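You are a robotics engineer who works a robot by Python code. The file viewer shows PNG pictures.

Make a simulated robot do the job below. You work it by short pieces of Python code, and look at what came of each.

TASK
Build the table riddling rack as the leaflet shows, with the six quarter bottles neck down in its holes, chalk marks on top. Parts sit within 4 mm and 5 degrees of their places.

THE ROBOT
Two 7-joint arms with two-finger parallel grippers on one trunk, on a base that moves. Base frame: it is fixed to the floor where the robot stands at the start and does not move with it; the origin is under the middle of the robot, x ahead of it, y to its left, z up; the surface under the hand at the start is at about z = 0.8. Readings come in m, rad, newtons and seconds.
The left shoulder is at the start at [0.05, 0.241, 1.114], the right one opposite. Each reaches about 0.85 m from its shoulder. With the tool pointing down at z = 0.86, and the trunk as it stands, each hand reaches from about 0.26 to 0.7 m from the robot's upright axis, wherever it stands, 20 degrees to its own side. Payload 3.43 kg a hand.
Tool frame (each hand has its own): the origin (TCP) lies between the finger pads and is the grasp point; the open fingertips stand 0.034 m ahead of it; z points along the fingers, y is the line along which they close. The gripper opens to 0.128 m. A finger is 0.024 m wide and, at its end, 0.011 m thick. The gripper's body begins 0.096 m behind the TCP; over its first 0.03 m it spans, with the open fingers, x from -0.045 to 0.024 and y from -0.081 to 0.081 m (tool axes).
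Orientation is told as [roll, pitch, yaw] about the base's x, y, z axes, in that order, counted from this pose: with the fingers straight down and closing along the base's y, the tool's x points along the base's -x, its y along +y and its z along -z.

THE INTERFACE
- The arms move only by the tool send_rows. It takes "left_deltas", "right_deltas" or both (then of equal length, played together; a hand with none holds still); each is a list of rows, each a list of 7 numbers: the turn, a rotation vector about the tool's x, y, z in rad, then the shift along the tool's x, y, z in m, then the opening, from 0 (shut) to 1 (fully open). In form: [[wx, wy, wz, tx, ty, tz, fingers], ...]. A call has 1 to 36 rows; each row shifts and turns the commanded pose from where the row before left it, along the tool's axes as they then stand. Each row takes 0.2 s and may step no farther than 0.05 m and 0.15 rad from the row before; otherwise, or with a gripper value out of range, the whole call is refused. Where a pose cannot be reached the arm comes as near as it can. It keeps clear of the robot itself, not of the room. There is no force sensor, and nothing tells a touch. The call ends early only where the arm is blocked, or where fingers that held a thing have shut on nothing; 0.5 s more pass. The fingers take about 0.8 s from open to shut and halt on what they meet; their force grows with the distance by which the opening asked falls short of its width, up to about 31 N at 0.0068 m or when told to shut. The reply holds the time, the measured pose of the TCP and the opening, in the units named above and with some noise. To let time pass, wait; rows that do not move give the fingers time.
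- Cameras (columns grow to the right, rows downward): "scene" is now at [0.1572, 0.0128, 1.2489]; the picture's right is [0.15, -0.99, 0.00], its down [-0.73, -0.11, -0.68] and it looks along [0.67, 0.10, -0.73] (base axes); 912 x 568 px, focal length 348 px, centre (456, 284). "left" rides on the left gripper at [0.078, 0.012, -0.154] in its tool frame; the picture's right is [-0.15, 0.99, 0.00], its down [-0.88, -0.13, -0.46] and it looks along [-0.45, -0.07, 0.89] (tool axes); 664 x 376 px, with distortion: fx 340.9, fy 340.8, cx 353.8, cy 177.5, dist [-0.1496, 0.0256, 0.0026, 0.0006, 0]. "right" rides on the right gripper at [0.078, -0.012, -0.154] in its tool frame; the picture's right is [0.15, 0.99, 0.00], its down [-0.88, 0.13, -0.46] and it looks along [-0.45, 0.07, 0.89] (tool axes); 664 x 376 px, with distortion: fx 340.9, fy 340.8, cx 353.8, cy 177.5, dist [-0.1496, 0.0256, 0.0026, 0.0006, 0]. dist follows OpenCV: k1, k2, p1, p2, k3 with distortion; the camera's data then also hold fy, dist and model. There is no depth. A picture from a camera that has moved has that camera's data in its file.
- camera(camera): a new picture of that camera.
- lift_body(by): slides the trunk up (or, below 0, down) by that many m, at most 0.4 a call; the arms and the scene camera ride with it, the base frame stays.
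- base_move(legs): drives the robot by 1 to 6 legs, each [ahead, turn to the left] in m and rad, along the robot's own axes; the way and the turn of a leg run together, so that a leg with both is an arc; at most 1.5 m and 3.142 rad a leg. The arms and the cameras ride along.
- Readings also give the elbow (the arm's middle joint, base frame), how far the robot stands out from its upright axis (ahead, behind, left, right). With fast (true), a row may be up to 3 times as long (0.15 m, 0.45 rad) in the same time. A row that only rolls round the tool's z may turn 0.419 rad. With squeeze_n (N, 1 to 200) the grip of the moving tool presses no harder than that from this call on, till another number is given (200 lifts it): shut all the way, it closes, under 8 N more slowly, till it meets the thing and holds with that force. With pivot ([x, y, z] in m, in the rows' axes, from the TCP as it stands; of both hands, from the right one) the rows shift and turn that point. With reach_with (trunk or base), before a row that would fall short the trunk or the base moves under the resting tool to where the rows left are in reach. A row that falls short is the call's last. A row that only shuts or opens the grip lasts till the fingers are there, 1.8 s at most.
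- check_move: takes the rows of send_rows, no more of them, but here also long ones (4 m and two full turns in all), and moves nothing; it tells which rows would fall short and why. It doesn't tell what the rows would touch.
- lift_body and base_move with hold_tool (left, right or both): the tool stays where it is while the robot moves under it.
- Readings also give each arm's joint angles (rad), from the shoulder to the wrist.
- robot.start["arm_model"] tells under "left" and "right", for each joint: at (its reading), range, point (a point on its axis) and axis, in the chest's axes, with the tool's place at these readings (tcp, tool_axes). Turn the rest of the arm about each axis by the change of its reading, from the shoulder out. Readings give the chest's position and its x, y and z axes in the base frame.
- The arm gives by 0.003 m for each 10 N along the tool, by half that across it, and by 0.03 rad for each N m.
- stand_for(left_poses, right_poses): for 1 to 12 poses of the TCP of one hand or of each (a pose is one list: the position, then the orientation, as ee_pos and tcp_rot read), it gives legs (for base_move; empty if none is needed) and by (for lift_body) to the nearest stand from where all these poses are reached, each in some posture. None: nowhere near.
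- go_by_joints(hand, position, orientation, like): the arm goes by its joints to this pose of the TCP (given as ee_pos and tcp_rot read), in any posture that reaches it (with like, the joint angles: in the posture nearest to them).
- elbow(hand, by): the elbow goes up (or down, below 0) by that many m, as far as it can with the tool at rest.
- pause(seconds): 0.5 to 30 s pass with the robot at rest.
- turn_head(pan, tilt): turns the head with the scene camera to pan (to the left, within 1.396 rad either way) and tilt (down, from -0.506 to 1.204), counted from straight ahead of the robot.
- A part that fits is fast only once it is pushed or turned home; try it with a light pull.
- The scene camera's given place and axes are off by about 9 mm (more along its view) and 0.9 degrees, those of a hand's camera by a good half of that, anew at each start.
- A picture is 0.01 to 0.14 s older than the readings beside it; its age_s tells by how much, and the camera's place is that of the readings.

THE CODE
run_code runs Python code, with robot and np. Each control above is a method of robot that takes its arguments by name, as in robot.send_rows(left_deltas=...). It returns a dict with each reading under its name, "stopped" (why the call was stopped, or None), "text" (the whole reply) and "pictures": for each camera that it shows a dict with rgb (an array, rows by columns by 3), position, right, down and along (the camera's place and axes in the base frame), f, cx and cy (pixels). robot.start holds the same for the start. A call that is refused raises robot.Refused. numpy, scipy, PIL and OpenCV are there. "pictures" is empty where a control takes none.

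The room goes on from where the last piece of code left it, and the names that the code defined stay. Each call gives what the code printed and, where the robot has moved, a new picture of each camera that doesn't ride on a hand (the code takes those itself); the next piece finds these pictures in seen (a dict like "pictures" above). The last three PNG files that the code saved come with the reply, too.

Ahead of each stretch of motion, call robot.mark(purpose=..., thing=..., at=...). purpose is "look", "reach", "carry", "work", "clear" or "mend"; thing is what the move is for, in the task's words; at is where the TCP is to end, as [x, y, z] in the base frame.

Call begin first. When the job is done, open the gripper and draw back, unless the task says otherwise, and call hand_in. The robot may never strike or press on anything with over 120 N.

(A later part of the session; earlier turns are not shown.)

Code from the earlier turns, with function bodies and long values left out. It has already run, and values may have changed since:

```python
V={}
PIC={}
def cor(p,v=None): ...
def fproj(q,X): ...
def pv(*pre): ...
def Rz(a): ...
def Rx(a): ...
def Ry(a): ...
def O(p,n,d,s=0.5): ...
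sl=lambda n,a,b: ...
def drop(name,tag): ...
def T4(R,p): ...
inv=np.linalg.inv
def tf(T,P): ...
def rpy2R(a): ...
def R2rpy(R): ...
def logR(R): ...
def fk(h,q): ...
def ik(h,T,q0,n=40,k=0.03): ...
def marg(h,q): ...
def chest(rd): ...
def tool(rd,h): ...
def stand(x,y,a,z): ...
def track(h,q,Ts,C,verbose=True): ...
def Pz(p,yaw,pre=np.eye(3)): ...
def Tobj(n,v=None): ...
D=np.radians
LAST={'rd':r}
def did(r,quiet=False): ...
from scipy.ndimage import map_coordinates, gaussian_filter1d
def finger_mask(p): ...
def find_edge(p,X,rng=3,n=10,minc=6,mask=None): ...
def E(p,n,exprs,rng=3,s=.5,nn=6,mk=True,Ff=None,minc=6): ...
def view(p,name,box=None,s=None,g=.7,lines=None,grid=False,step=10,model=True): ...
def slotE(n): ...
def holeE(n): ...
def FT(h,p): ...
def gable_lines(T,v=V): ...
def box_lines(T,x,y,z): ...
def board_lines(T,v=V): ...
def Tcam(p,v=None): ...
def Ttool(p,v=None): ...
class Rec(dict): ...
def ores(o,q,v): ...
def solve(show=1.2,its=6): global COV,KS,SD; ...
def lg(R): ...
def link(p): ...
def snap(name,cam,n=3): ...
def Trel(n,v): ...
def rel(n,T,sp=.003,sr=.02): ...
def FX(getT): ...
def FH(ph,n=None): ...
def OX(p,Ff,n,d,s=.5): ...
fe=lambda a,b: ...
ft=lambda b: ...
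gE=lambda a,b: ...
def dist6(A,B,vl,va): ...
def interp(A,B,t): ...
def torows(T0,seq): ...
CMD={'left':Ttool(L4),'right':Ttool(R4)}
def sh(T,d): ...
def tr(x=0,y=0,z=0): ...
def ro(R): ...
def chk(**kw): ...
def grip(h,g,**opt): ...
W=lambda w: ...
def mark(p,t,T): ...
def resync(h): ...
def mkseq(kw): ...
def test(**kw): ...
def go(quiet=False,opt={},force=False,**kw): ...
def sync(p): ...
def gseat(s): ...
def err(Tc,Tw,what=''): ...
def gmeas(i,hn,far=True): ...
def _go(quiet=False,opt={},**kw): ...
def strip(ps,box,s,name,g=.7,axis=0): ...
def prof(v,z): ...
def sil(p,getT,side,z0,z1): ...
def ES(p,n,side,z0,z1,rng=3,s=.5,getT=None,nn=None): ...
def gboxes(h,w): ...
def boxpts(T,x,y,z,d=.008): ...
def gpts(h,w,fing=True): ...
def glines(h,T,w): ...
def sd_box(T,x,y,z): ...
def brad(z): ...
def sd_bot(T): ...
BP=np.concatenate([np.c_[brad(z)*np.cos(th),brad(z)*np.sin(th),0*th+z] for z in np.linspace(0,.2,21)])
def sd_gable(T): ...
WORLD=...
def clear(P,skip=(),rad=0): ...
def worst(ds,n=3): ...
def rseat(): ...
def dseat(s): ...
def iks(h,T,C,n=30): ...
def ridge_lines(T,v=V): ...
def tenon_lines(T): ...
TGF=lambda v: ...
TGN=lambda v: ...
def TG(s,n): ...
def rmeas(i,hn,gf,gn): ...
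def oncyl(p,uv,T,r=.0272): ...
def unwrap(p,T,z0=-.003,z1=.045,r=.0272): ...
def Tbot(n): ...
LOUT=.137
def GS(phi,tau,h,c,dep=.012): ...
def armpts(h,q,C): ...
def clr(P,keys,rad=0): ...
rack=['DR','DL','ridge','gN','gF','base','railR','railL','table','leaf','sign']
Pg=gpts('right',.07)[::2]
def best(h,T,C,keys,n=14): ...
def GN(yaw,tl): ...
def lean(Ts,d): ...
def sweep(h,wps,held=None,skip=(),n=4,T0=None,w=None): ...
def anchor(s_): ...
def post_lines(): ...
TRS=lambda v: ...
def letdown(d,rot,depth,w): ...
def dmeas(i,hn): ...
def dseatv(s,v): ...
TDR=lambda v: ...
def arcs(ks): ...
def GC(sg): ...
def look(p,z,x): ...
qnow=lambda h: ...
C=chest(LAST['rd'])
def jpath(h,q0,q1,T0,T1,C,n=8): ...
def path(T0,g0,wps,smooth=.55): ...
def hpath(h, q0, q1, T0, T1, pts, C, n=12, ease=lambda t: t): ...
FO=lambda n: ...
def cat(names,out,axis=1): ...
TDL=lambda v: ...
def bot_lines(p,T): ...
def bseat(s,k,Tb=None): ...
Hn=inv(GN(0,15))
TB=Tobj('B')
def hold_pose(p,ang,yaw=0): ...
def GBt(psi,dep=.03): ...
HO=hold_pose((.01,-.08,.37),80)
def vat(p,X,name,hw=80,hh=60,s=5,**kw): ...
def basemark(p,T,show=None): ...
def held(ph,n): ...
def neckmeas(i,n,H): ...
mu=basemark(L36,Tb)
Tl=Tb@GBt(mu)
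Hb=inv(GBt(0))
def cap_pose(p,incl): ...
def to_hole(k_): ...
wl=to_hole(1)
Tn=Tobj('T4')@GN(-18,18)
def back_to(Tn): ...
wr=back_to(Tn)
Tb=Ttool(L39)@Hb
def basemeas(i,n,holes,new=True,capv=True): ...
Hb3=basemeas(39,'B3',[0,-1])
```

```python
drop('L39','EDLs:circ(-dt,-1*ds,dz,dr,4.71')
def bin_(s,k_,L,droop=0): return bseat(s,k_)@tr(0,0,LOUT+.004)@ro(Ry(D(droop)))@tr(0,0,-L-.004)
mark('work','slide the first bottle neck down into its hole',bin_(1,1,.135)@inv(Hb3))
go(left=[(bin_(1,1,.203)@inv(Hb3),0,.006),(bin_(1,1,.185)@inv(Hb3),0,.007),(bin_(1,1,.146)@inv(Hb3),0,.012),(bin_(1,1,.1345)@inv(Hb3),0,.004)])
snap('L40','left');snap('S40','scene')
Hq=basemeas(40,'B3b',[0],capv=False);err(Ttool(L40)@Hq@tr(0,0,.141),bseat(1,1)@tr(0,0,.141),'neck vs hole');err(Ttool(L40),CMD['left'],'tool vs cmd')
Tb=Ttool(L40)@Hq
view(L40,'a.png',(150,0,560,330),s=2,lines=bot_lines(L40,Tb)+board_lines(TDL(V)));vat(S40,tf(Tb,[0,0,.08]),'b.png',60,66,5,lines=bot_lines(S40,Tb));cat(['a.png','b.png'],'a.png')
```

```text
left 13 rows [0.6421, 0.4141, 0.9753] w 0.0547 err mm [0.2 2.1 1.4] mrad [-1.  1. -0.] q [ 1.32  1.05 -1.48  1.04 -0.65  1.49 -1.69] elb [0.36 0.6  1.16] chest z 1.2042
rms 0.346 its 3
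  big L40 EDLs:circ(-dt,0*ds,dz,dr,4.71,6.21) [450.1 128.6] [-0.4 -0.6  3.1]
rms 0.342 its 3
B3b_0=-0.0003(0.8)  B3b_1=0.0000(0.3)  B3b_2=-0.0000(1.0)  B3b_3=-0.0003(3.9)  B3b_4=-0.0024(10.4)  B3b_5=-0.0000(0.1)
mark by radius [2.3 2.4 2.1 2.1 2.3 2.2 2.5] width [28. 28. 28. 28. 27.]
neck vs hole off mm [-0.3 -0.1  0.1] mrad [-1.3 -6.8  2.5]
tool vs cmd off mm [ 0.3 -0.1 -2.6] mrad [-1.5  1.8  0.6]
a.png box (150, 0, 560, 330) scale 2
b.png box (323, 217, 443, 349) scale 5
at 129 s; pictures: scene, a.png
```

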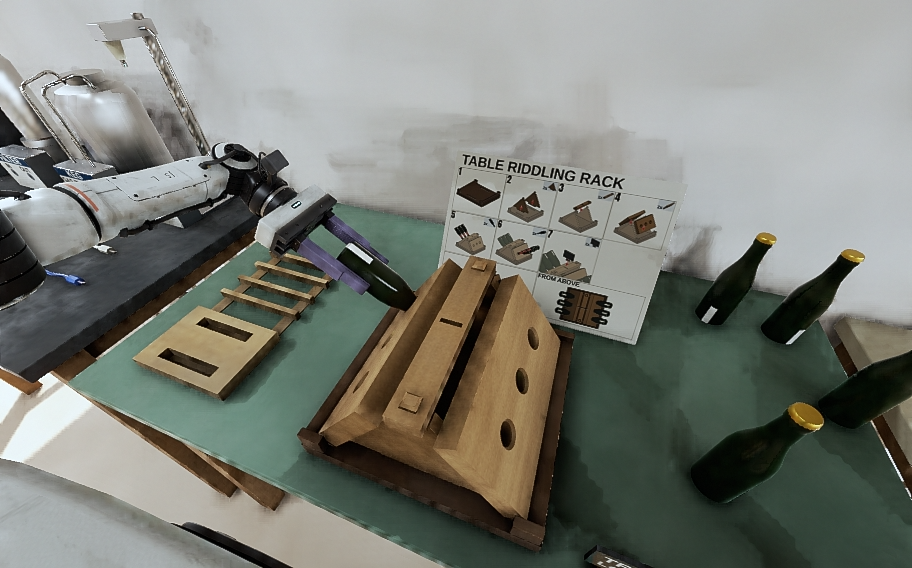

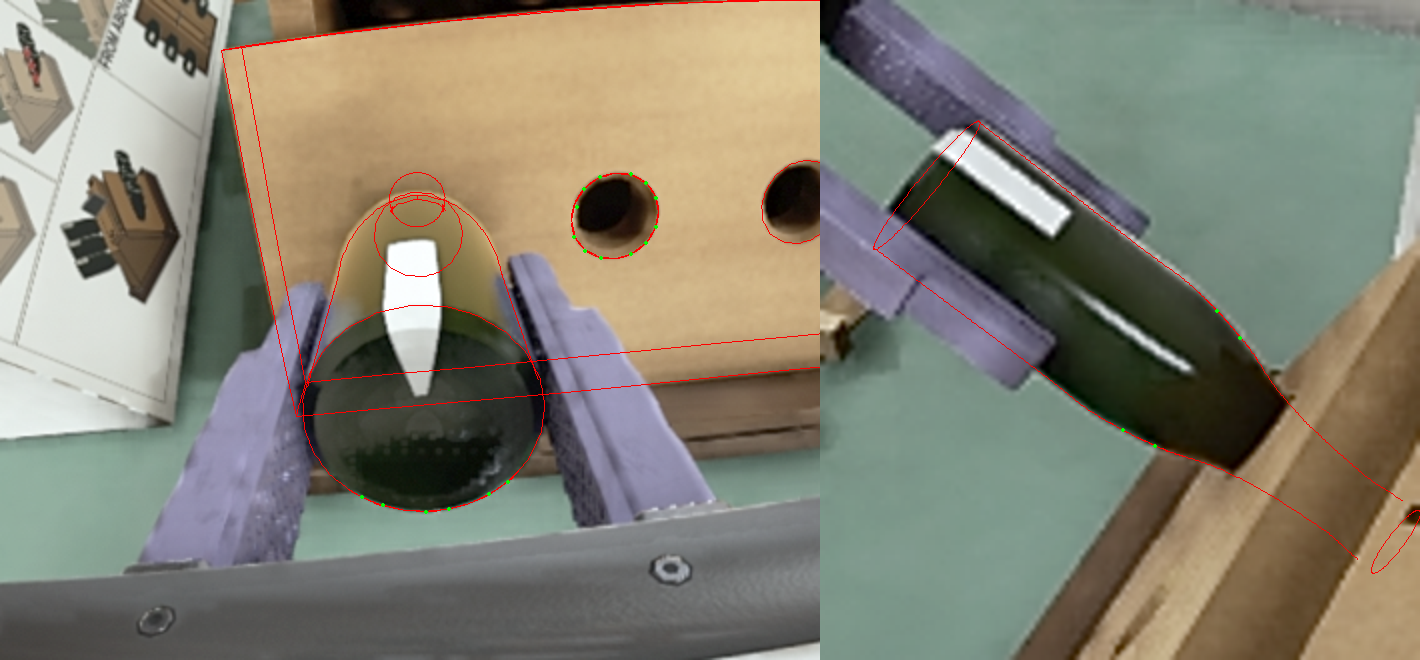

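```python
drop('L40','EDLs:circ(-dt,0*ds,dz,dr,4.71')
go(left=[(bin_(1,1,.1355,2.2)@inv(Hb3),0,.003)])
snap('L41','left');snap('S41','scene')
mark('clear','first bottle',CMD['left']@tr(0,0,-.09))
grip('left',W(.075))
snap('L42','left');snap('S42','scene')
Tb=bin_(1,1,.137,0)
for i in (41,42): view(PIC[f'L{i}'],f'a{i}.png',(250,0,520,300),s=2.5,lines=bot_lines(PIC[f'L{i}'],Tb)+board_lines(TDL(V)));vat(PIC[f'S{i}'],tf(Tb,[0,0,.08]),f'b{i}.png',65,50,5,lines=bot_lines(PIC[f'S{i}'],Tb))
cat(['a41.png','a42.png'],'a.png');cat(['b41.png','b42.png'],'b.png')
```

```text
left 5 rows [0.6419, 0.4163, 0.9722] w 0.0547 err mm [-0.2  1.   1.3] mrad [ 2.  2. -4.] q [ 1.3   1.04 -1.48  0.99 -0.62  1.51 -1.73] elb [0.36 0.6  1.16] chest z 1.2034
left width 0.0745 err mm [-0.3 -0.   1.7] mrad [2. 2. 5.]
a41.png box (250, 0, 520, 300) scale 2.5
b41.png box (317, 233, 447, 333) scale 5
a42.png box (250, 0, 520, 300) scale 2.5
b42.png box (317, 233, 447, 333) scale 5
at 131 s; pictures: scene, a.png, b.png
```

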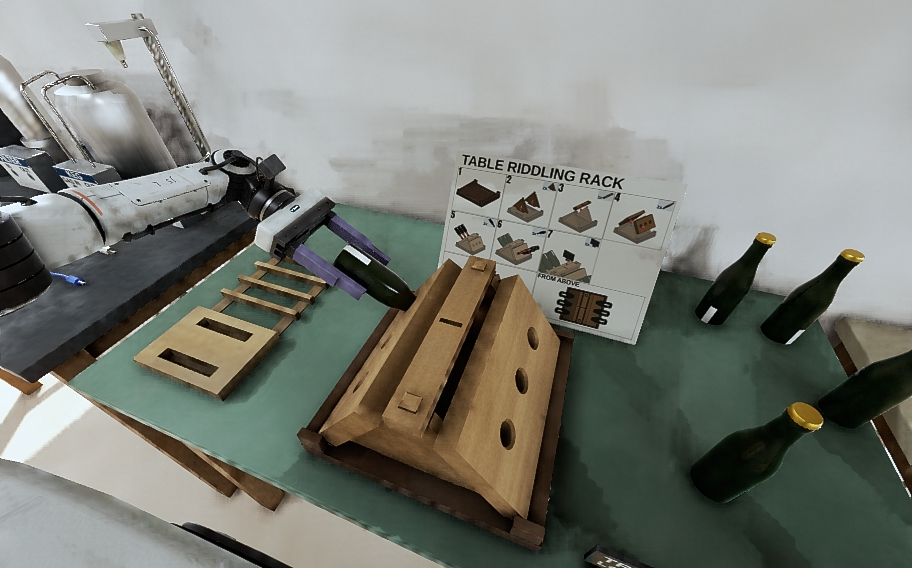

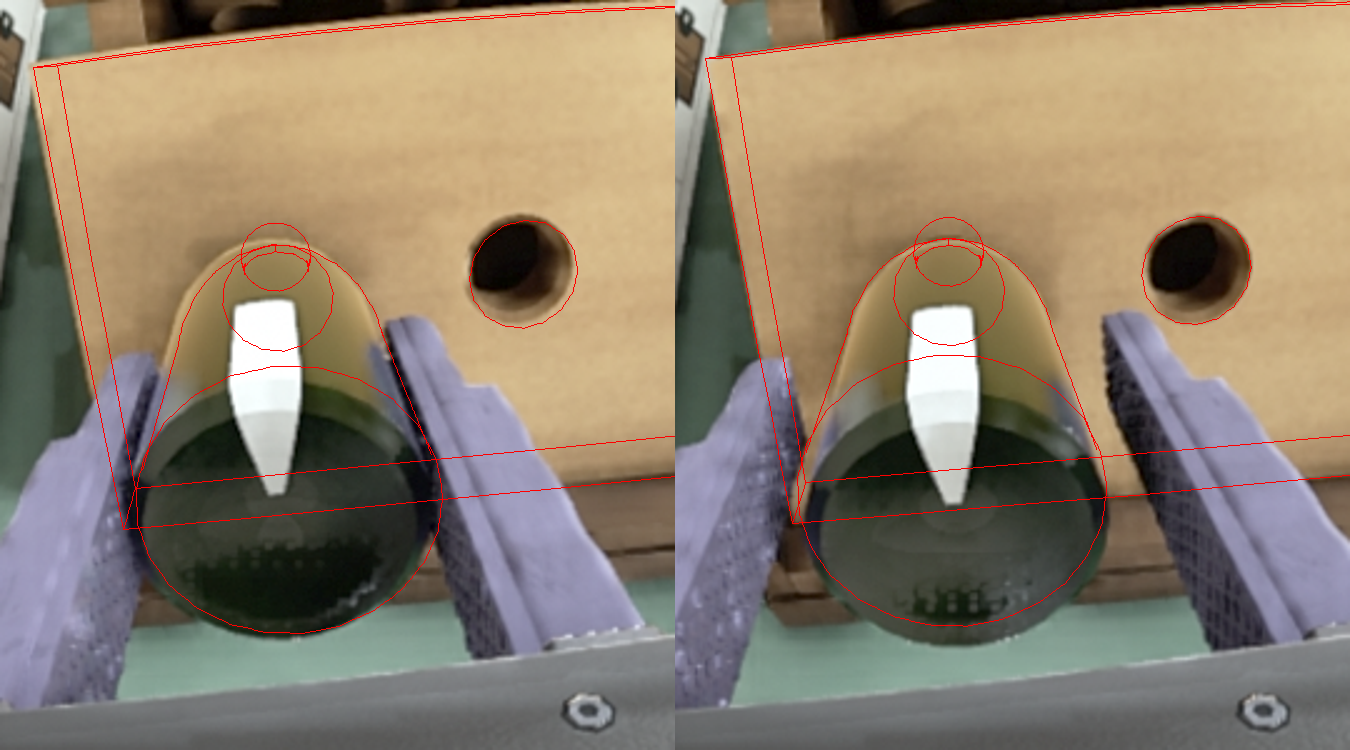

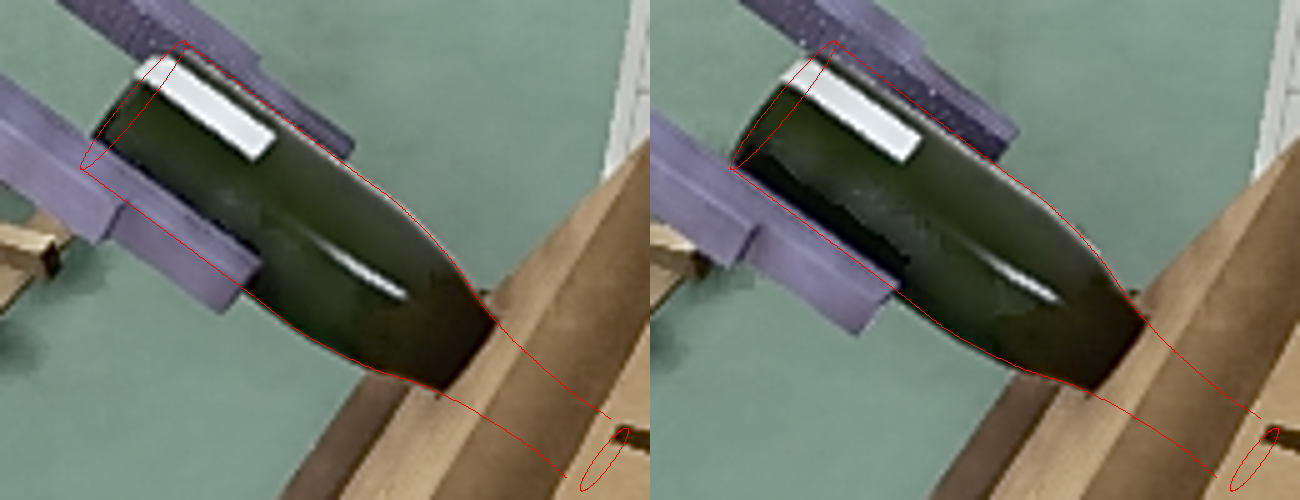

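```python
def finalL(i,n,k_,holes,dr0=2.5):
    l,s_=PIC[f'L{i}'],PIC[f'S{i}'];rel(n,ro(Ry(D(dr0))),[.0005,.0005,.002],[.02,.03,1e-4])
    g=lambda v:bseat(1,k_,TDL(v))@tr(0,0,.141)@Trel(n,v)@tr(0,0,-.141)
    for rg in (4,2):
        E(l,'DLs',[a for a in arcs(holes) if '4.71' not in a]+[f"[(-dt,{k_*.08-.05},dh),(-dt,{k_*.08+.05},dh)]"],rg,.7,nn=3,Ff=FX(TDL))
        E(l,n,[f"cap(.0268,0,{a},{a+.5})" for a in (2.1,2.9,3.7)],rg,1.,nn=2,Ff=FX(g))
        ES(s_,n,1,.08,.12,rg,1,g);ES(s_,n,-1,.08,.12,rg,1,g);anchor(s_);E(s_,'DRs',arcs([1,0,-1]),1.5,.5,nn=3,Ff=FX(TDR));solve(3,its=3)
    T=g(V);mu=basemark(l,T);d=inv(bseat(1,k_)@tr(0,0,.141))@T@ro(Rz(D(mu)))@tr(0,0,.141)
    print('FINAL',n,'neck mm',(d[:3,3]*1e3).round(1),'deg (side, droop, roll)',np.degrees(lg(d[:3,:3])).round(1));return T
finalL(42,'Z3',1,[0,-1]);WORLD['b3']=sd_bot(bin_(1,1,.137,2.5))
def neck_pick(n,i,yaw,tl,left=None):
    r_=snap(f'R{i}','right');E(r_,n,["cap(cr,ch-.004,%f,%f)"%(D(yaw)+a,D(yaw)+a+.9) for a in (1.1,4.3)],4,.7,nn=2,Ff=FO(n));solve(3,its=2);sync(r_)
    Tn=Tobj(n)@GN(yaw,tl);mark('reach','next bottle, by its neck',Tn)
    kw=dict(right=[(sh(Tn,[0,0,.03]),W(.052),.025),(Tn,W(.045),.02)])
    if left: kw['left']=left
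    go(**kw);grip('right',0);assert .024<LAST['rd']['right_grip_width']<.031
neck_pick('T4',43,-18,18,left=[(CMD['left']@tr(0,0,-.078),W(.075),.02)])
Hn=inv(GN(0,18));del WORLD['T4'];b0=CMD['right']@Hn
wr=[(T@inv(Hn),0,v) for T,v in [(sh(b0,[0,0,.03]),.015),(sh(b0,[0,0,.06]),.03),(hold_pose((.16,-.42,.31),25,-5),.04),(hold_pose((.10,-.26,.345),52),.035),(HO,.028)]]
wl=[(sh(CMD['left'],[-.03,.0,.07]),W(.08),.015),(HO@GBt(0,-.085),W(.085),.012)]
sweep('right',wr,tf(Hn,BP),skip=('table',));sweep('left',wl);print(test(left=wl,right=wr))
```

```text
rms 0.342 its 3
rms 0.342 its 3
mark by radius [0.5 0.6 0.2 0.2 0.3 0.1 0.5] width [28. 28. 28. 28. 27.]
FINAL Z3 neck mm [-0.   0.  -0.2] deg (side, droop, roll) [-0.1  2.6  0.2]
rms 0.343 its 2
right 6 rows [0.6915, -0.3882, 0.9894] w 0.0459 err mm [ 0.5 -0.5 -1.5] mrad [-1. -1. -3.] q [ 1.57  0.95 -1.54  1.13 -1.71  1.31 -2.7 ] elb [ 0.32 -0.38  1.2 ] chest z 1.2056
left 6 rows [0.6485, 0.4822, 1.015] w 0.0745 err mm [1.5 1.5 1.8] mrad [4. 1. 4.] q [ 1.39  1.   -1.45  0.71 -0.65  1.76 -1.78] elb [0.37 0.59 1.17] chest z 1.2056
right width 0.0271 err mm [ 0.5 -0.5 -1.5] mrad [ 1. -1. -3.]
hand [('T5', 125), ('T2', 138), ('ridge', 155), ('DR', 161)]
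held [('table2', 43), ('DR', 65), ('ridge', 66), ('gF', 74)]
hand [('b3', 17), ('DL', 126), ('railL', 140), ('ridge', 142)]
every row is in reach
at 134 s; pictures: scene
```

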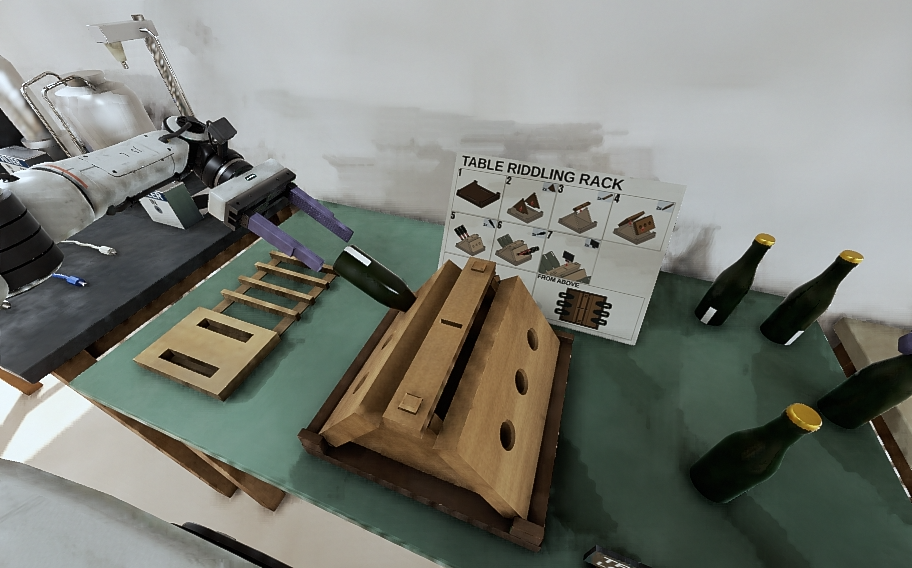

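```python
mark('carry','second bottle to the left hand',HO@inv(Hn))
go(right=wr,left=wl)
snap('R44','right');snap('L44','left');snap('S44','scene')
Tb=neckmeas(44,'N4',Hn);mu=basemark(L44,Tb);print(mu);sync(L44);sync(R44)
view(L44,'a.png',(300,50,420,174),s=4.5);vat(S44,tf(Tb,[0,0,.1]),'c.png',110,70,4,lines=bot_lines(S44,Tb));cat(['a.png','c.png'],'a.png')
```

```text
right 35 rows [0.5483, 0.1359, 1.1733] w 0.0271 err mm [ 1.9  0.5 -2.1] mrad [-4. -3. -5.] q [ 1.4   0.83 -1.35  2.17 -1.9   0.32 -1.34] elb [ 0.35 -0.35  1.17] chest z 1.2039
left 35 rows [0.572, 0.4027, 1.1287] w 0.0846 err mm [1.  0.1 0.6] mrad [ 3. -2.  5.] q [ 1.25  1.28 -1.52  1.29  0.15  1.61 -0.28] elb [0.3  0.64 1.17] chest z 1.2039
rms 0.342 its 3
rms 0.342 its 1
N4_0=-0.0005(1.2)  N4_1=-0.0002(0.5)  N4_2=0.0000(0.8)  N4_3=-0.0066(5.7)  N4_4=0.0031(8.4)  N4_5=-0.0000(0.1)
mark by radius [20.1 20.2 20.2 20.4 20.4 20.5 19.7] width [26. 26. 26. 26. 24.]
20.440166652817453
a.png box (300, 50, 420, 174) scale 4.5
c.png box (348, 141, 568, 281) scale 4
at 142 s; pictures: scene, a.png
```

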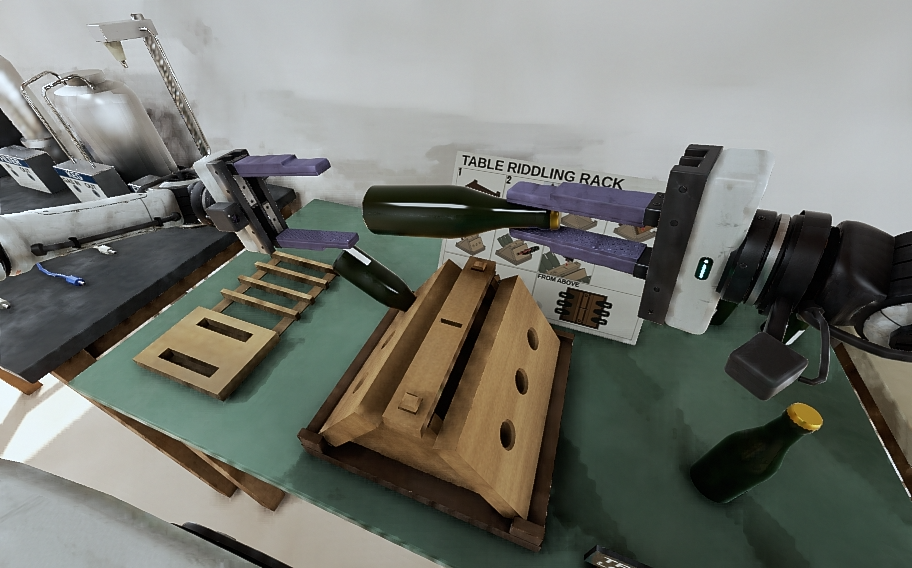

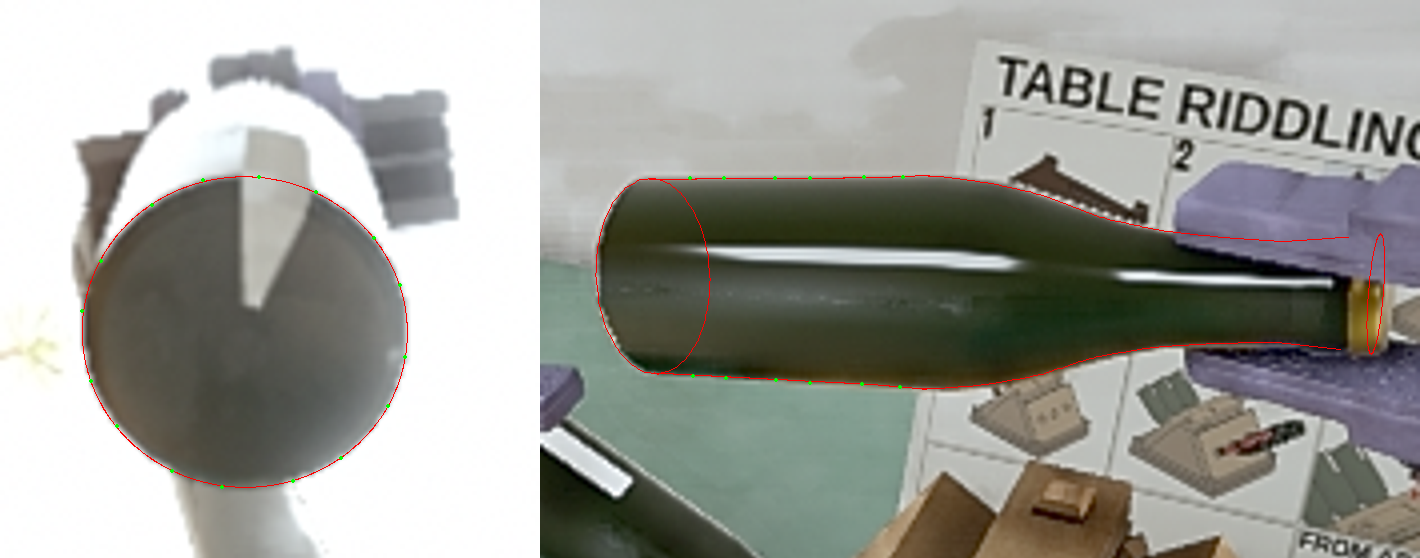

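```python
def take(Tb,mu,name):
    Tl=Tb@GBt(mu);mark('reach',f'base end of the {name} bottle',Tl)
    go(left=[(Tb@GBt(mu,-.045),W(.08),.025),(Tl,W(.07),.025)])
    grip('left',0);assert .05<LAST['rd']['left_grip_width']<.057
    grip('right',W(.055))
take(Tb,mu,'second')
wl=to_hole(0);Tn=Tobj('T1')@GN(-4,6);wr=back_to(Tn)
sweep('left',wl,tf(Hb,BP),w=.055);sweep('right',wr);print(test(left=wl,right=wr))
mark('carry','second bottle to the middle left hole',bseat(1,0)@inv(Hb))
go(left=wl,right=wr)
snap('L45','left');snap('S45','scene')
_arcs=arcs
Hb4=basemeas(45,'B4',[-1]);sync(L45)
err(CMD['left']@Hb4@tr(0,0,.2),bseat(1,0)@tr(0,0,LOUT),'cap vs hole')
view(L45,'a.png',(230,40,500,270),s=3)
```

```text
left 8 rows [0.5652, 0.2887, 1.1448] w 0.0696 err mm [ 0.6 -1.2  0.1] mrad [-1.  3. -4.] q [ 1.25  1.23 -1.49  1.61  0.16  1.26 -0.65] elb [0.31 0.63 1.17] chest z 1.2044
left width 0.0547 err mm [-0.7 -0.2 -0.1] mrad [-3.  3. -5.]
right width 0.0551 err mm [ 1.4 -0.6 -1.6] mrad [ 5.  4. -2.]
hand [('b3', 18), ('DL', 109), ('ridge', 111), ('gF', 120)]
held [('DL', 12), ('b3', 26), ('railL', 48), ('ridge', 77)]
hand [('T1', 33), ('T2', 91), ('ridge', 144), ('DR', 150)]
every row is in reach
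left 16 rows [0.5669, 0.4821, 1.017] w 0.0547 err mm [ 0.2 -0.1 -0.4] mrad [-2.  2. -2.] q [ 1.29  1.34 -1.38  1.24 -0.65  1.61 -1.72] elb [0.28 0.64 1.18] chest z 1.2038
right 16 rows [0.393, -0.2778, 1.0661] w 0.06 err mm [ 1.1 -2.1 -0.4] mrad [ 4.  0. -1.] q [ 1.52  1.6  -1.15  2.29 -1.38  1.77 -2.44] elb [ 0.13 -0.44  1.21] chest z 1.2038
rms 0.348 its 3
rms 0.343 its 2
B4_0=0.0002(0.8)  B4_1=0.0000(0.3)  B4_2=0.0014(0.9)  B4_3=0.0005(3.1)  B4_4=-0.0033(4.1)  B4_5=-0.0000(0.1)
mark by radius [358.5 358.4 358.4 358.3 358.2 358.5 358.7] width [27. 28. 28. 28. 27.]
cap vs hole off mm [ -0.6  -0.3 -10.4] mrad [ -4.4  -3.6 -27.3]
a.png box (230, 40, 500, 270) scale 3
at 150 s; pictures: scene, a.png
```

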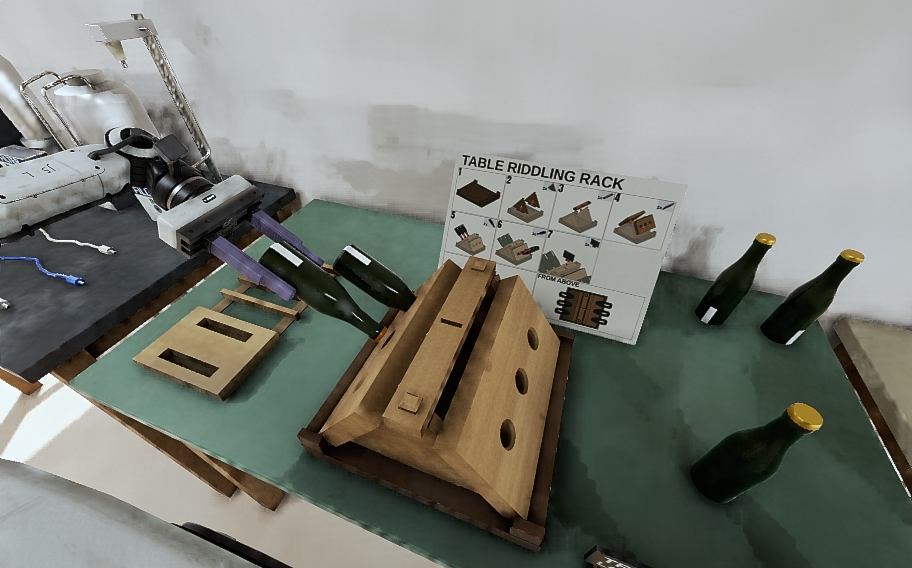

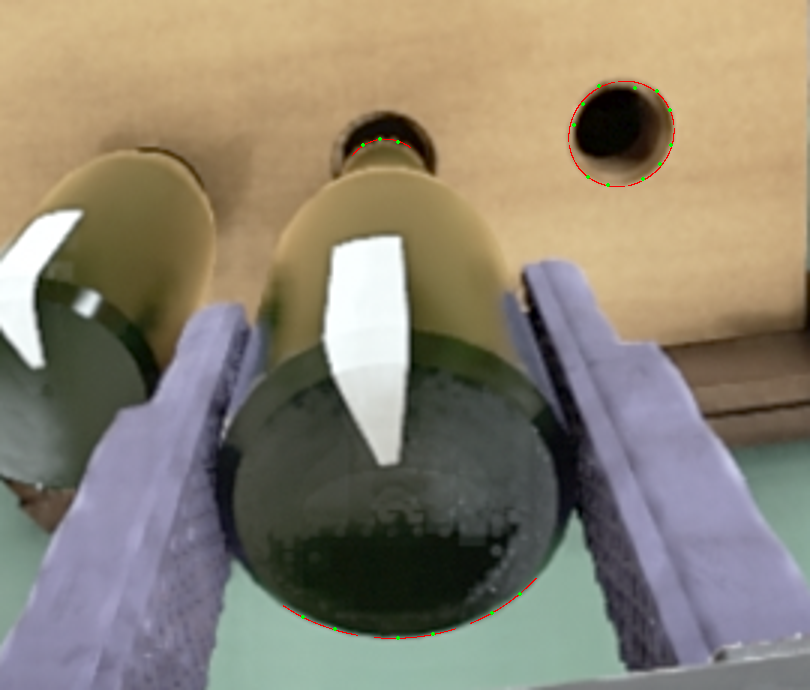

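```python
def insert(h,s,k_,H,name):
    mark('work',f'slide the {name} bottle neck down into its hole',bin_(s,k_,.137,2.3)@inv(H))
    r=go(**{h:[(bin_(s,k_,L,d)@inv(H),0,v) for L,d,v in [(.203,0,.006),(.185,0,.007),(.147,.3,.012),(.138,1.5,.005),(.1345,2.3,.003)]]})
    d=inv(bin_(s,k_,.137,2.3)@tr(0,0,.141))@tool(r,h)@H@tr(0,0,.141);print('seated at',(d[:3,3]*1e3).round(1),np.degrees(lg(d[:3,:3])).round(1));assert np.abs(d[:3,3]).max()<.004
insert('left',1,0,Hb4,'second')
mark('clear','second bottle',CMD['left']@tr(0,0,-.078))
grip('left',W(.064))
snap('L46','left');snap('S46','scene');finalL(46,'Z4',0,[-1]);WORLD['b4']=sd_bot(bin_(1,0,.137,2.5))
view(L46,'a.png',(150,0,520,290),s=2.5)
```

```text
left 13 rows [0.5616, 0.4244, 0.9724] w 0.0547 err mm [-0.5  2.2  2. ] mrad [-7. -0.  4.] q [ 1.16  1.33 -1.4   1.4  -0.59  1.39 -1.78] elb [0.28 0.64 1.17] chest z 1.2039
seated at [ 1.4  0.3 -0.4] [ 0.2  0.4 -0.1]
left width 0.0637 err mm [-0.7  2.   0.3] mrad [2. 2. 4.]
rms 0.348 its 3
  big L46 EDLs:circ(-dt,-1*ds,dz,dr,1.57,3.0700000000000003) [463.3  83.7] [ 3.2 -0.   0.2]
rms 0.343 its 2
mark by radius [1.6 0.9 0.5 0.6 0.5 0.5 0.9] width [28. 28. 28. 28. 26.]
FINAL Z4 neck mm [ 0.1 -0.1 -0.3] deg (side, droop, roll) [0.1 2.6 0.6]
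a.png box (150, 0, 520, 290) scale 2.5
at 154 s; pictures: scene, a.png
```

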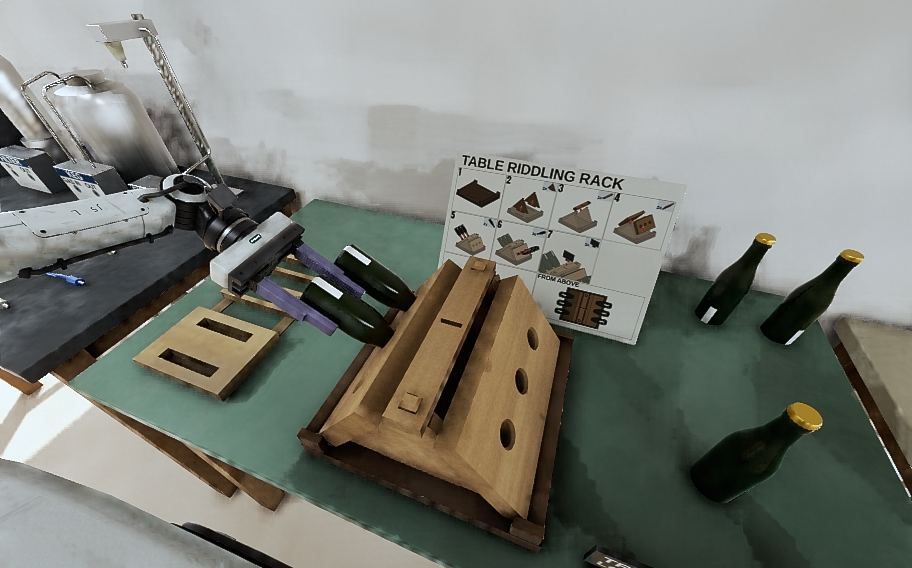

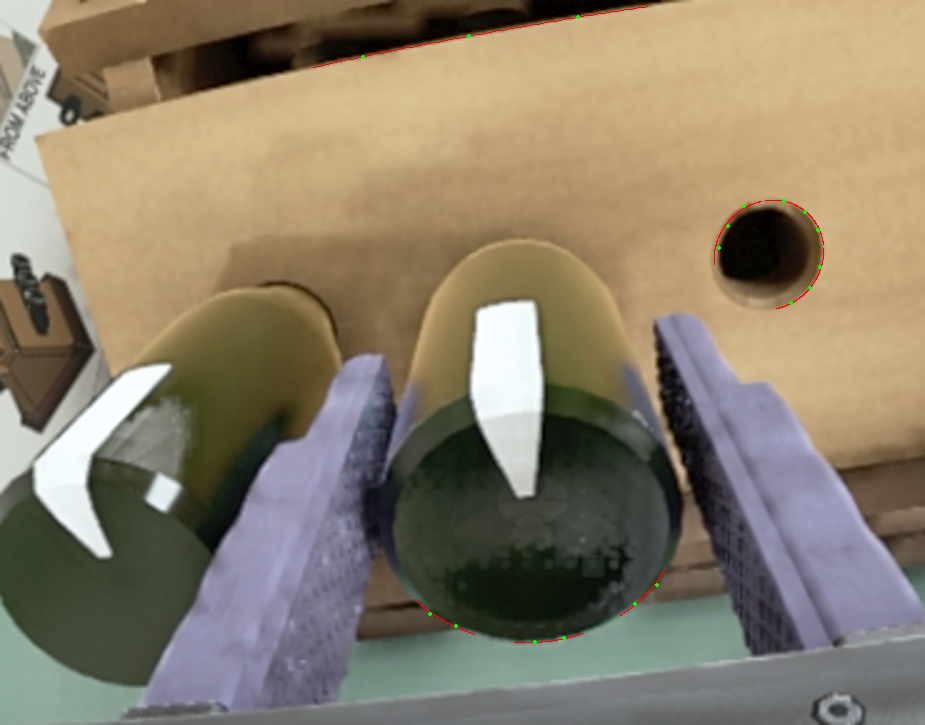

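```python
neck_pick('T1',47,-4,6,left=[(CMD['left']@tr(0,0,-.078),W(.064),.02)])
Hn=inv(GN(0,6));del WORLD['T1'];b0=CMD['right']@Hn
HO=hold_pose((-.01,-.08,.37),80)
wr=[(T@inv(Hn),0,v) for T,v in [(sh(b0,[0,0,.03]),.015),(sh(b0,[0,0,.06]),.03),(hold_pose((-.10,-.44,.33),30),.04),(hold_pose((-.04,-.28,.37),62),.035),(HO,.03)]]
wl=[(sh(CMD['left'],[0,.0,.07]),W(.075),.015),(HO@GBt(108,-.085),W(.085),.012)]
sweep('right',wr,tf(Hn,BP),skip=('table',));sweep('left',wl);print(test(left=wl,right=wr));track('right',qnow('right'),[w[0] for w in wr],C)
```

```text
rms 0.344 its 2
right 6 rows [0.3911, -0.2749, 0.9911] w 0.0464 err mm [-0.5  0.4 -0.4] mrad [-1.  2.  1.] q [ 1.36  1.66 -1.28  2.36 -1.57  1.53 -2.44] elb [ 0.11 -0.43  1.21] chest z 1.2038
left 6 rows [0.5668, 0.4878, 1.0131] w 0.0637 err mm [-0.3 -0.2  1.2] mrad [2. 2. 4.] q [ 1.22  1.33 -1.34  1.19 -0.62  1.62 -1.78] elb [0.29 0.64 1.18] chest z 1.2038
right width 0.027 err mm [-0.4  0.6 -0.4] mrad [-1.  2.  1.]
hand [('T2', 122), ('ridge', 155), ('DR', 163), ('gF', 168)]
held [('T2', 68), ('sign', 92), ('ridge', 97), ('DR', 101)]
hand [('b4', 16), ('b3', 18), ('railL', 140), ('DL', 149)]
every row is in reach
[ 0.392 -0.275  1.021] q [ 1.42  1.64 -1.21  2.34 -1.49  1.63 -2.44] err 0.0 0.0 marg 0.17 3 elbow [ 0.12 -0.44  1.21]
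[ 0.392 -0.275  1.051] q [ 1.47  1.61 -1.14  2.32 -1.41  1.73 -2.43] err 0.0 0.0 marg 0.2 3 elbow [ 0.13 -0.44  1.21]
[ 0.412 -0.21   1.144] q [ 1.55  1.59 -1.03  2.09 -0.93  1.62 -2.45] err 0.0 0.0 marg 0.39 5 elbow [ 0.13 -0.44  1.21]
[ 0.483 -0.06   1.179] q [ 1.41  1.34 -1.09  2.09 -0.72  1.03 -2.42] err 0.0 0.0 marg 0.43 3 elbow [ 0.21 -0.43  1.2 ]
[0.529 0.136 1.176] q [ 1.31  0.81 -1.22  2.07 -1.11  0.46 -2.13] err 0.0 0.0 marg 0.44 3 elbow [ 0.35 -0.35  1.15]
at 157 s; pictures: scene
```

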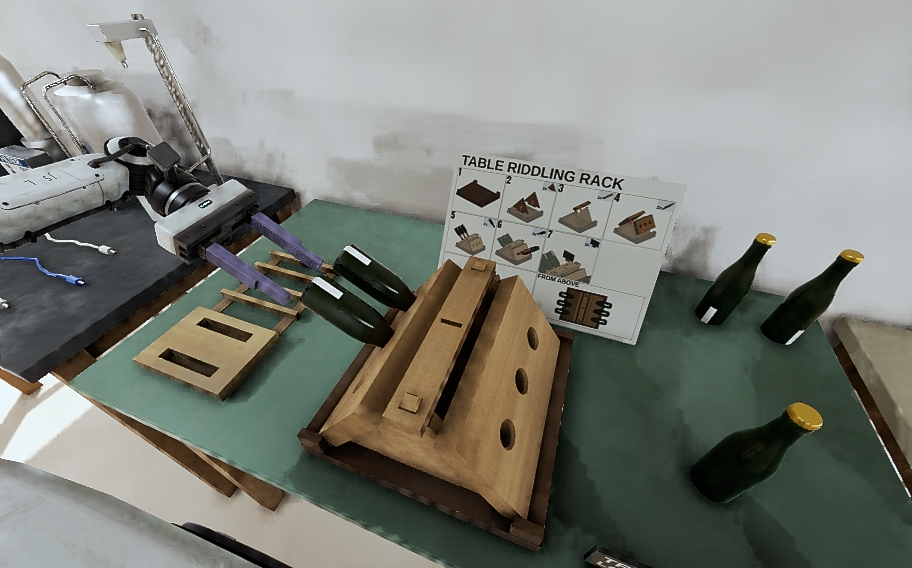

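```python
mark('carry','third bottle to the left hand',HO@inv(Hn))
go(right=wr,left=wl)
snap('R48','right');snap('L48','left');snap('S48','scene')
Tb=neckmeas(48,'N1',Hn);mu=basemark(L48,Tb);print(mu);sync(L48);sync(R48)
view(L48,'a.png',(300,50,420,174),s=4.5);vat(S48,tf(Tb,[0,0,.1]),'c.png',110,70,4,lines=bot_lines(S48,Tb));cat(['a.png','c.png'],'a.png')
for hd,zc in [(-.07,1.15),(.2,1.204),(.2,1.15),(.35,1.204),(.35,1.15)]:
    C_=stand(.109,.118,hd,zc);print('== heading',hd,zc)
    for n,phi,k_,oth in [('T2',-22,1,['T5','T6']),('T2',0,1,['T5','T6']),('T5',-20,0,['T6']),('T6',15,-1,[]),('T6',25,-1,[])]:
        g=GS(phi,3,.068,1);keys=oth+['table','table2','leaf','sign','base','railR']
        print(n,phi,'pick',round(1e3*clr(tf(Tbot(n)@g,Pg),keys)),best('right',Tbot(n)@g,C_,keys),'| place',round(1e3*clr(tf(bin_(-1,k_,.137,2.5)@g,Pg),rack)),best('right',bin_(-1,k_,.137,2.5)@g,C_,rack))
```

```text
right 21 rows [0.5254, 0.1379, 1.1733] w 0.027 err mm [-3.5  1.7 -2.2] mrad [-11.  -2.   2.] q [ 1.42  0.83 -1.35  2.08 -1.02  0.39 -2.19] elb [ 0.35 -0.36  1.17] chest z 1.2033
left 21 rows [0.5507, 0.4039, 1.1268] w 0.0853 err mm [-0.4 -0.2 -1.3] mrad [ 1. -1. -4.] q [ 1.06  1.34 -1.31  1.37  0.1   1.59 -2.14] elb [0.28 0.65 1.16] chest z 1.2033
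rms 0.348 its 6
rms 0.348 its 4
N1_0=0.0002(1.2)  N1_1=0.0002(0.5)  N1_2=0.0004(0.9)  N1_3=-0.0015(5.7)  N1_4=0.0012(8.4)  N1_5=0.0000(0.1)
mark by radius [108.3 108.8 108.7 108.5 108.7 109.7 111.3] width [29. 29. 28. 28. 32.]
108.76610320629993
a.png box (300, 50, 420, 174) scale 4.5
c.png box (339, 154, 559, 294) scale 4
== heading -0.07 1.15
T2 -22 pick 23 m0.49 c37 [ 0.5  1.4 -1.4  2.  -1.9 -0.7 -0.2] | place 14 m0.21 c99 [ 1.9 -0.2 -2.   1.3 -1.7  1.8 -0.3]
T2 0 pick 23 m0.43 c37 [ 0.6  1.4 -1.4  1.7  0.4  0.8 -2.6] | place 30 m0.06 c110 [ 1.8 -0.3 -2.   0.7  1.7 -1.9  2.5]
T5 -20 pick 23 m0.62 c37 [ 1.   0.7 -1.5  0.7 -2.  -0.5  0.4] | place 16 m0.20 c97 [ 2.  -0.2 -2.   1.6 -1.5  1.7 -0. ]
T6 15 pick 23 m0.42 c37 [ 1.3  0.4 -2.1  0.9 -0.3 -0.9 -0.8] | place 25 m0.11 c107 [ 1.9 -0.2 -2.   1.3 -1.   1.9 -0.1]
T6 25 pick 23 m0.75 c37 [ 1.2  0.5 -1.8  1.  -0.7 -0.7 -0.8] | place 17 m0.12 c95 [ 1.9 -0.3 -2.1  1.1  2.4 -1.9  2.9]
== heading 0.2 1.204
T2 -22 pick 23 m0.60 c37 [ 0.4  1.5 -1.8  1.9 -1.8 -1.2 -0.3] | place 14 m0.35 c99 [ 1.9  0.1 -2.2  1.6 -1.6  1.7  0. ]
T2 0 pick 23 m0.57 c37 [ 0.6  1.5 -1.9  1.7 -2.3 -1.2  0.1] | place 30 m0.26 c110 [ 1.9 -0.  -2.3  1.2 -1.1  1.7 -0.3]
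T5 -20 pick 23 m0.68 c37 [ 0.5  0.9 -0.8  0.8 -2.2 -0.5  0.3] | place 16 m0.31 c97 [ 1.9  0.1 -2.1  1.8 -1.5  1.7  0.2]
T6 15 pick 23 m1.08 c37 [ 0.6  0.7 -0.9  1.1 -0.9 -0.8 -1.1] | place 25 m0.36 c107 [ 1.9  0.1 -2.2  1.6 -0.9  1.6  0. ]
T6 25 pick 23 m1.09 c37 [ 0.5  0.8 -0.9  1.1 -1.  -0.7 -0.9] | place 17 m0.22 c95 [ 1.7  0.2 -2.   1.5 -0.9  1.8  0. ]
== heading 0.2 1.15
T2 -22 pick 23 m0.42 c37 [ 0.7  1.7 -2.   2.1 -1.8 -1.1 -0.3] | place 14 m0.21 c99 [ 1.9  0.1 -2.   1.6 -1.6  1.8 -0. ]
T2 0 pick 23 m0.53 c37 [ 0.5  1.7 -1.7  1.8 -2.3 -1.1  0.2] | place 30 m0.20 c110 [ 1.9  0.1 -2.1  1.2 -1.2  1.8 -0.3]
T5 -20 pick 23 m1.00 c37 [ 0.7  1.2 -1.2  1.  -1.7 -0.5  0.1] | place 16 m0.40 c97 [ 2.1  0.  -2.2  1.8 -1.3  1.6  0.1]
T6 15 pick 23 m0.33 c37 [ 1.4  0.8 -2.2  1.3 -0.3 -1.2 -0.7] | place 25 m0.29 c107 [ 2.   0.1 -2.1  1.6 -0.8  1.7  0. ]
T6 25 pick 23 m0.58 c37 [ 1.2  1.  -2.   1.3 -0.6 -0.9 -0.7] | place 17 m0.24 c95 [ 2.   0.1 -2.2  1.5 -0.7  1.8 -0.1]
== heading 0.35 1.204
T2 -22 pick 23 m0.34 c37 [ 0.6  1.5 -2.2  1.9 -1.7 -1.5 -0.4] | place 14 m0.19 c99 [ 2.   0.2 -2.4  1.8 -1.5  1.5  0.1]
T2 0 pick 23 m0.37 c37 [-0.8  0.4  0.7  1.7  2.4 -1.2  1.2] | place 30 m0.06 c110 [ 2.   0.1 -2.5  1.4 -1.   1.5 -0.3]
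T5 -20 pick 23 m0.78 c37 [ 0.1  1.1 -0.5  0.9 -2.1 -0.5  0.2] | place 16 m0.26 c97 [ 2.1  0.1 -2.3  1.9 -1.3  1.5  0.3]
T6 15 pick 23 m0.81 c37 [ 1.   1.  -1.8  1.3 -0.5 -1.1 -0.7] | place 25 m0.24 c107 [ 1.8  0.4 -2.   1.8 -1.1  1.8  0.2]
T6 25 pick 23 m1.10 c37 [ 0.1  0.7 -0.1  1.3 -1.2 -0.4 -1.1] | place 17 m0.26 c95 [ 1.9  0.2 -2.3  1.7 -0.7  1.6 -0. ]
== heading 0.35 1.15
T2 -22 pick 23 m0.43 c37 [ 0.5  1.7 -2.   2.1 -1.8 -1.4 -0.4] | place 14 m0.12 c99 [ 1.9  0.4 -2.   1.8 -1.6  1.9  0.1]
T2 0 pick 23 m0.45 c37 [ 0.8  1.8 -2.1  1.8 -2.3 -1.3  0.1] | place 30 m0.07 c110 [ 1.8  0.4 -2.   1.4 -1.4  1.9 -0.2]
T5 -20 pick 23 m1.10 c37 [ 0.7  1.4 -1.5  1.1 -1.4 -0.7  0.1] | place 16 m0.22 c97 [ 2.   0.3 -2.1  2.  -1.4  1.8  0.3]
T6 15 pick 23 m0.89 c37 [ 0.9  1.1 -1.5  1.4 -0.5 -1.1 -0.9] | place 25 m0.10 c107 [ 1.8  0.4 -1.8  1.8  2.1 -1.9 -2.8]
T6 25 pick 23 m0.30 c37 [ 1.3  1.2 -2.2  1.4  2.6  1.   2.5] | place 17 m0.12 c95 [ 1.8  0.4 -1.9  1.7 -0.9  1.9  0.2]
at 162 s; pictures: scene, a.png
```

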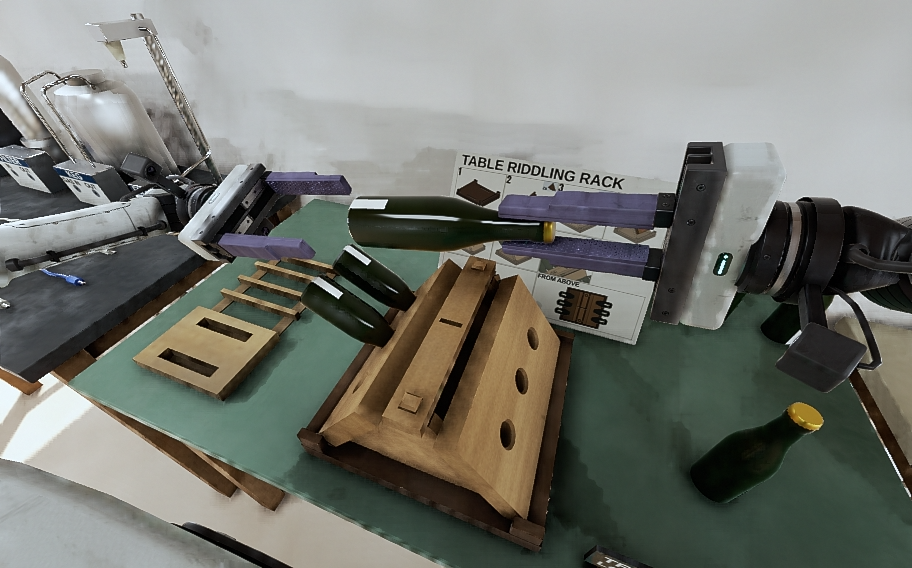

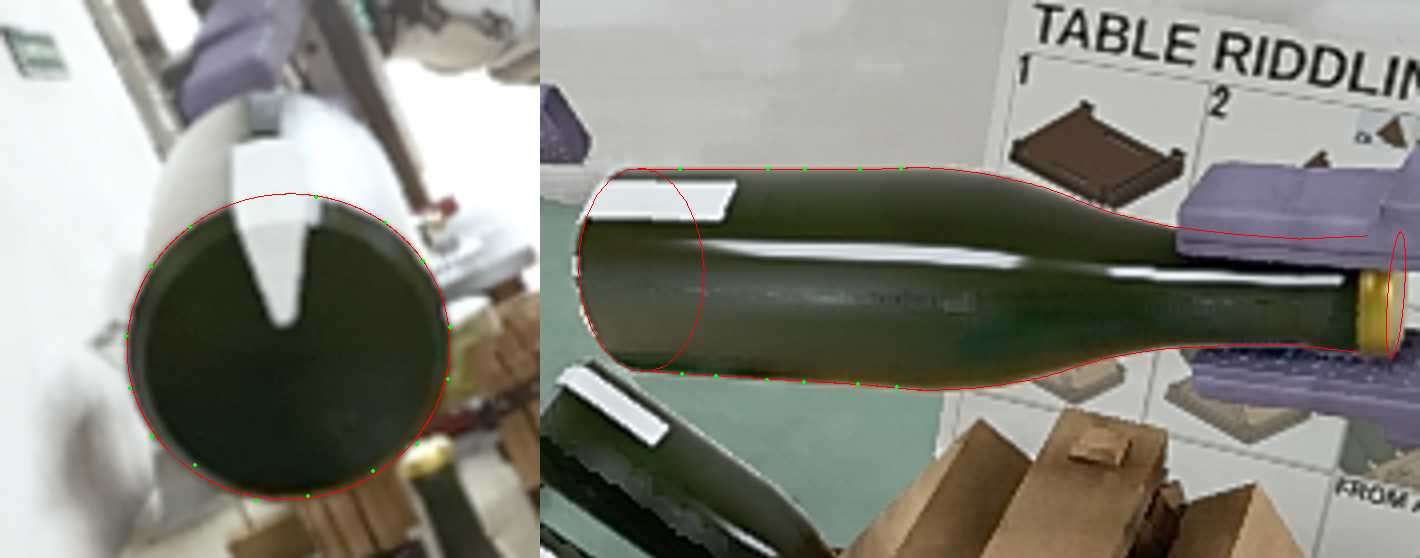

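```python
take(Tb,mu,'third')
wl=to_hole(-1)
C=chest(LAST['rd']);C2=stand(.109,.118,.2,1.204)
G2_=GS(-18,3,.068,1);Tk=Tbot('T2')@G2_
w3=C@inv(C2)@sh(Tk@tr(0,0,-.09),[0,0,.07])
R0_=CMD['right'];w1=sh(R0_,(R0_@Hn)[:3,2]*.05);qa=track('right',qnow('right'),[w1],C,False)[-1][0]
qb,e=ik('right',inv(C)@w3,[.7,1.6,-1.7,1.9,-1.7,-1.1,-.3]);print(w3[:3,3],qb,e)
Ts_,qs=hpath('right',qa,qb,w1,w3,[[.45,-.08,1.14]],C);print(qs[::3].round(2))
wr=[(w1,W(.06),.025)]+[(T,W(.06+.025*min(1,i/5)),.04) for i,T in enumerate(Ts_)]
sweep('left',wl,tf(Hb,BP),w=.055);sweep('right',wr);print(test(left=wl,right=wr))
```

```text
left 7 rows [0.5405, 0.2926, 1.145] w 0.0692 err mm [1.1 0.6 0.6] mrad [1. 1. 5.] q [ 1.08  1.31 -1.31  1.72  0.12  1.22 -2.18] elb [0.29 0.64 1.16] chest z 1.204
left width 0.0551 err mm [2.3 1.9 0.8] mrad [-0. -1. -3.]
right width 0.0552 err mm [ 1.2 -0.5  2.3] mrad [11. -2.  2.]
[ 0.3396 -0.2981  0.9469] [ 0.4515  1.8253 -1.9593  2.0351 -2.0618 -1.3393 -0.1711] 1.732881115763499e-05
[[ 1.26  1.16 -1.19  2.28 -0.99  0.39 -2.13]
 [ 1.3   1.62 -1.16  2.41 -0.86  0.61 -1.59]
 [ 0.71  1.84 -1.74  2.41 -2.12 -0.99 -1.06]
 [ 0.53  2.   -1.9   2.41 -1.91 -1.05 -0.53]]
hand [('b4', 18), ('b3', 79), ('ridge', 131), ('DL', 137)]
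held [('DL', 12), ('b4', 26), ('gN', 45), ('railL', 48)]
hand [('T2', 90), ('table2', 119), ('table', 119), ('sign', 133)]
right hand would fall short: row 15, 16, 19, 23 (row 15: joint 3, 4, 7 at its end (1 is at the shoulder); short by 0.006 m and 0.122 rad; another posture of the arm reaches the last pose; with reach_with the robot looks for a place from which the rows are in reach)
at 166 s; pictures: scene
```

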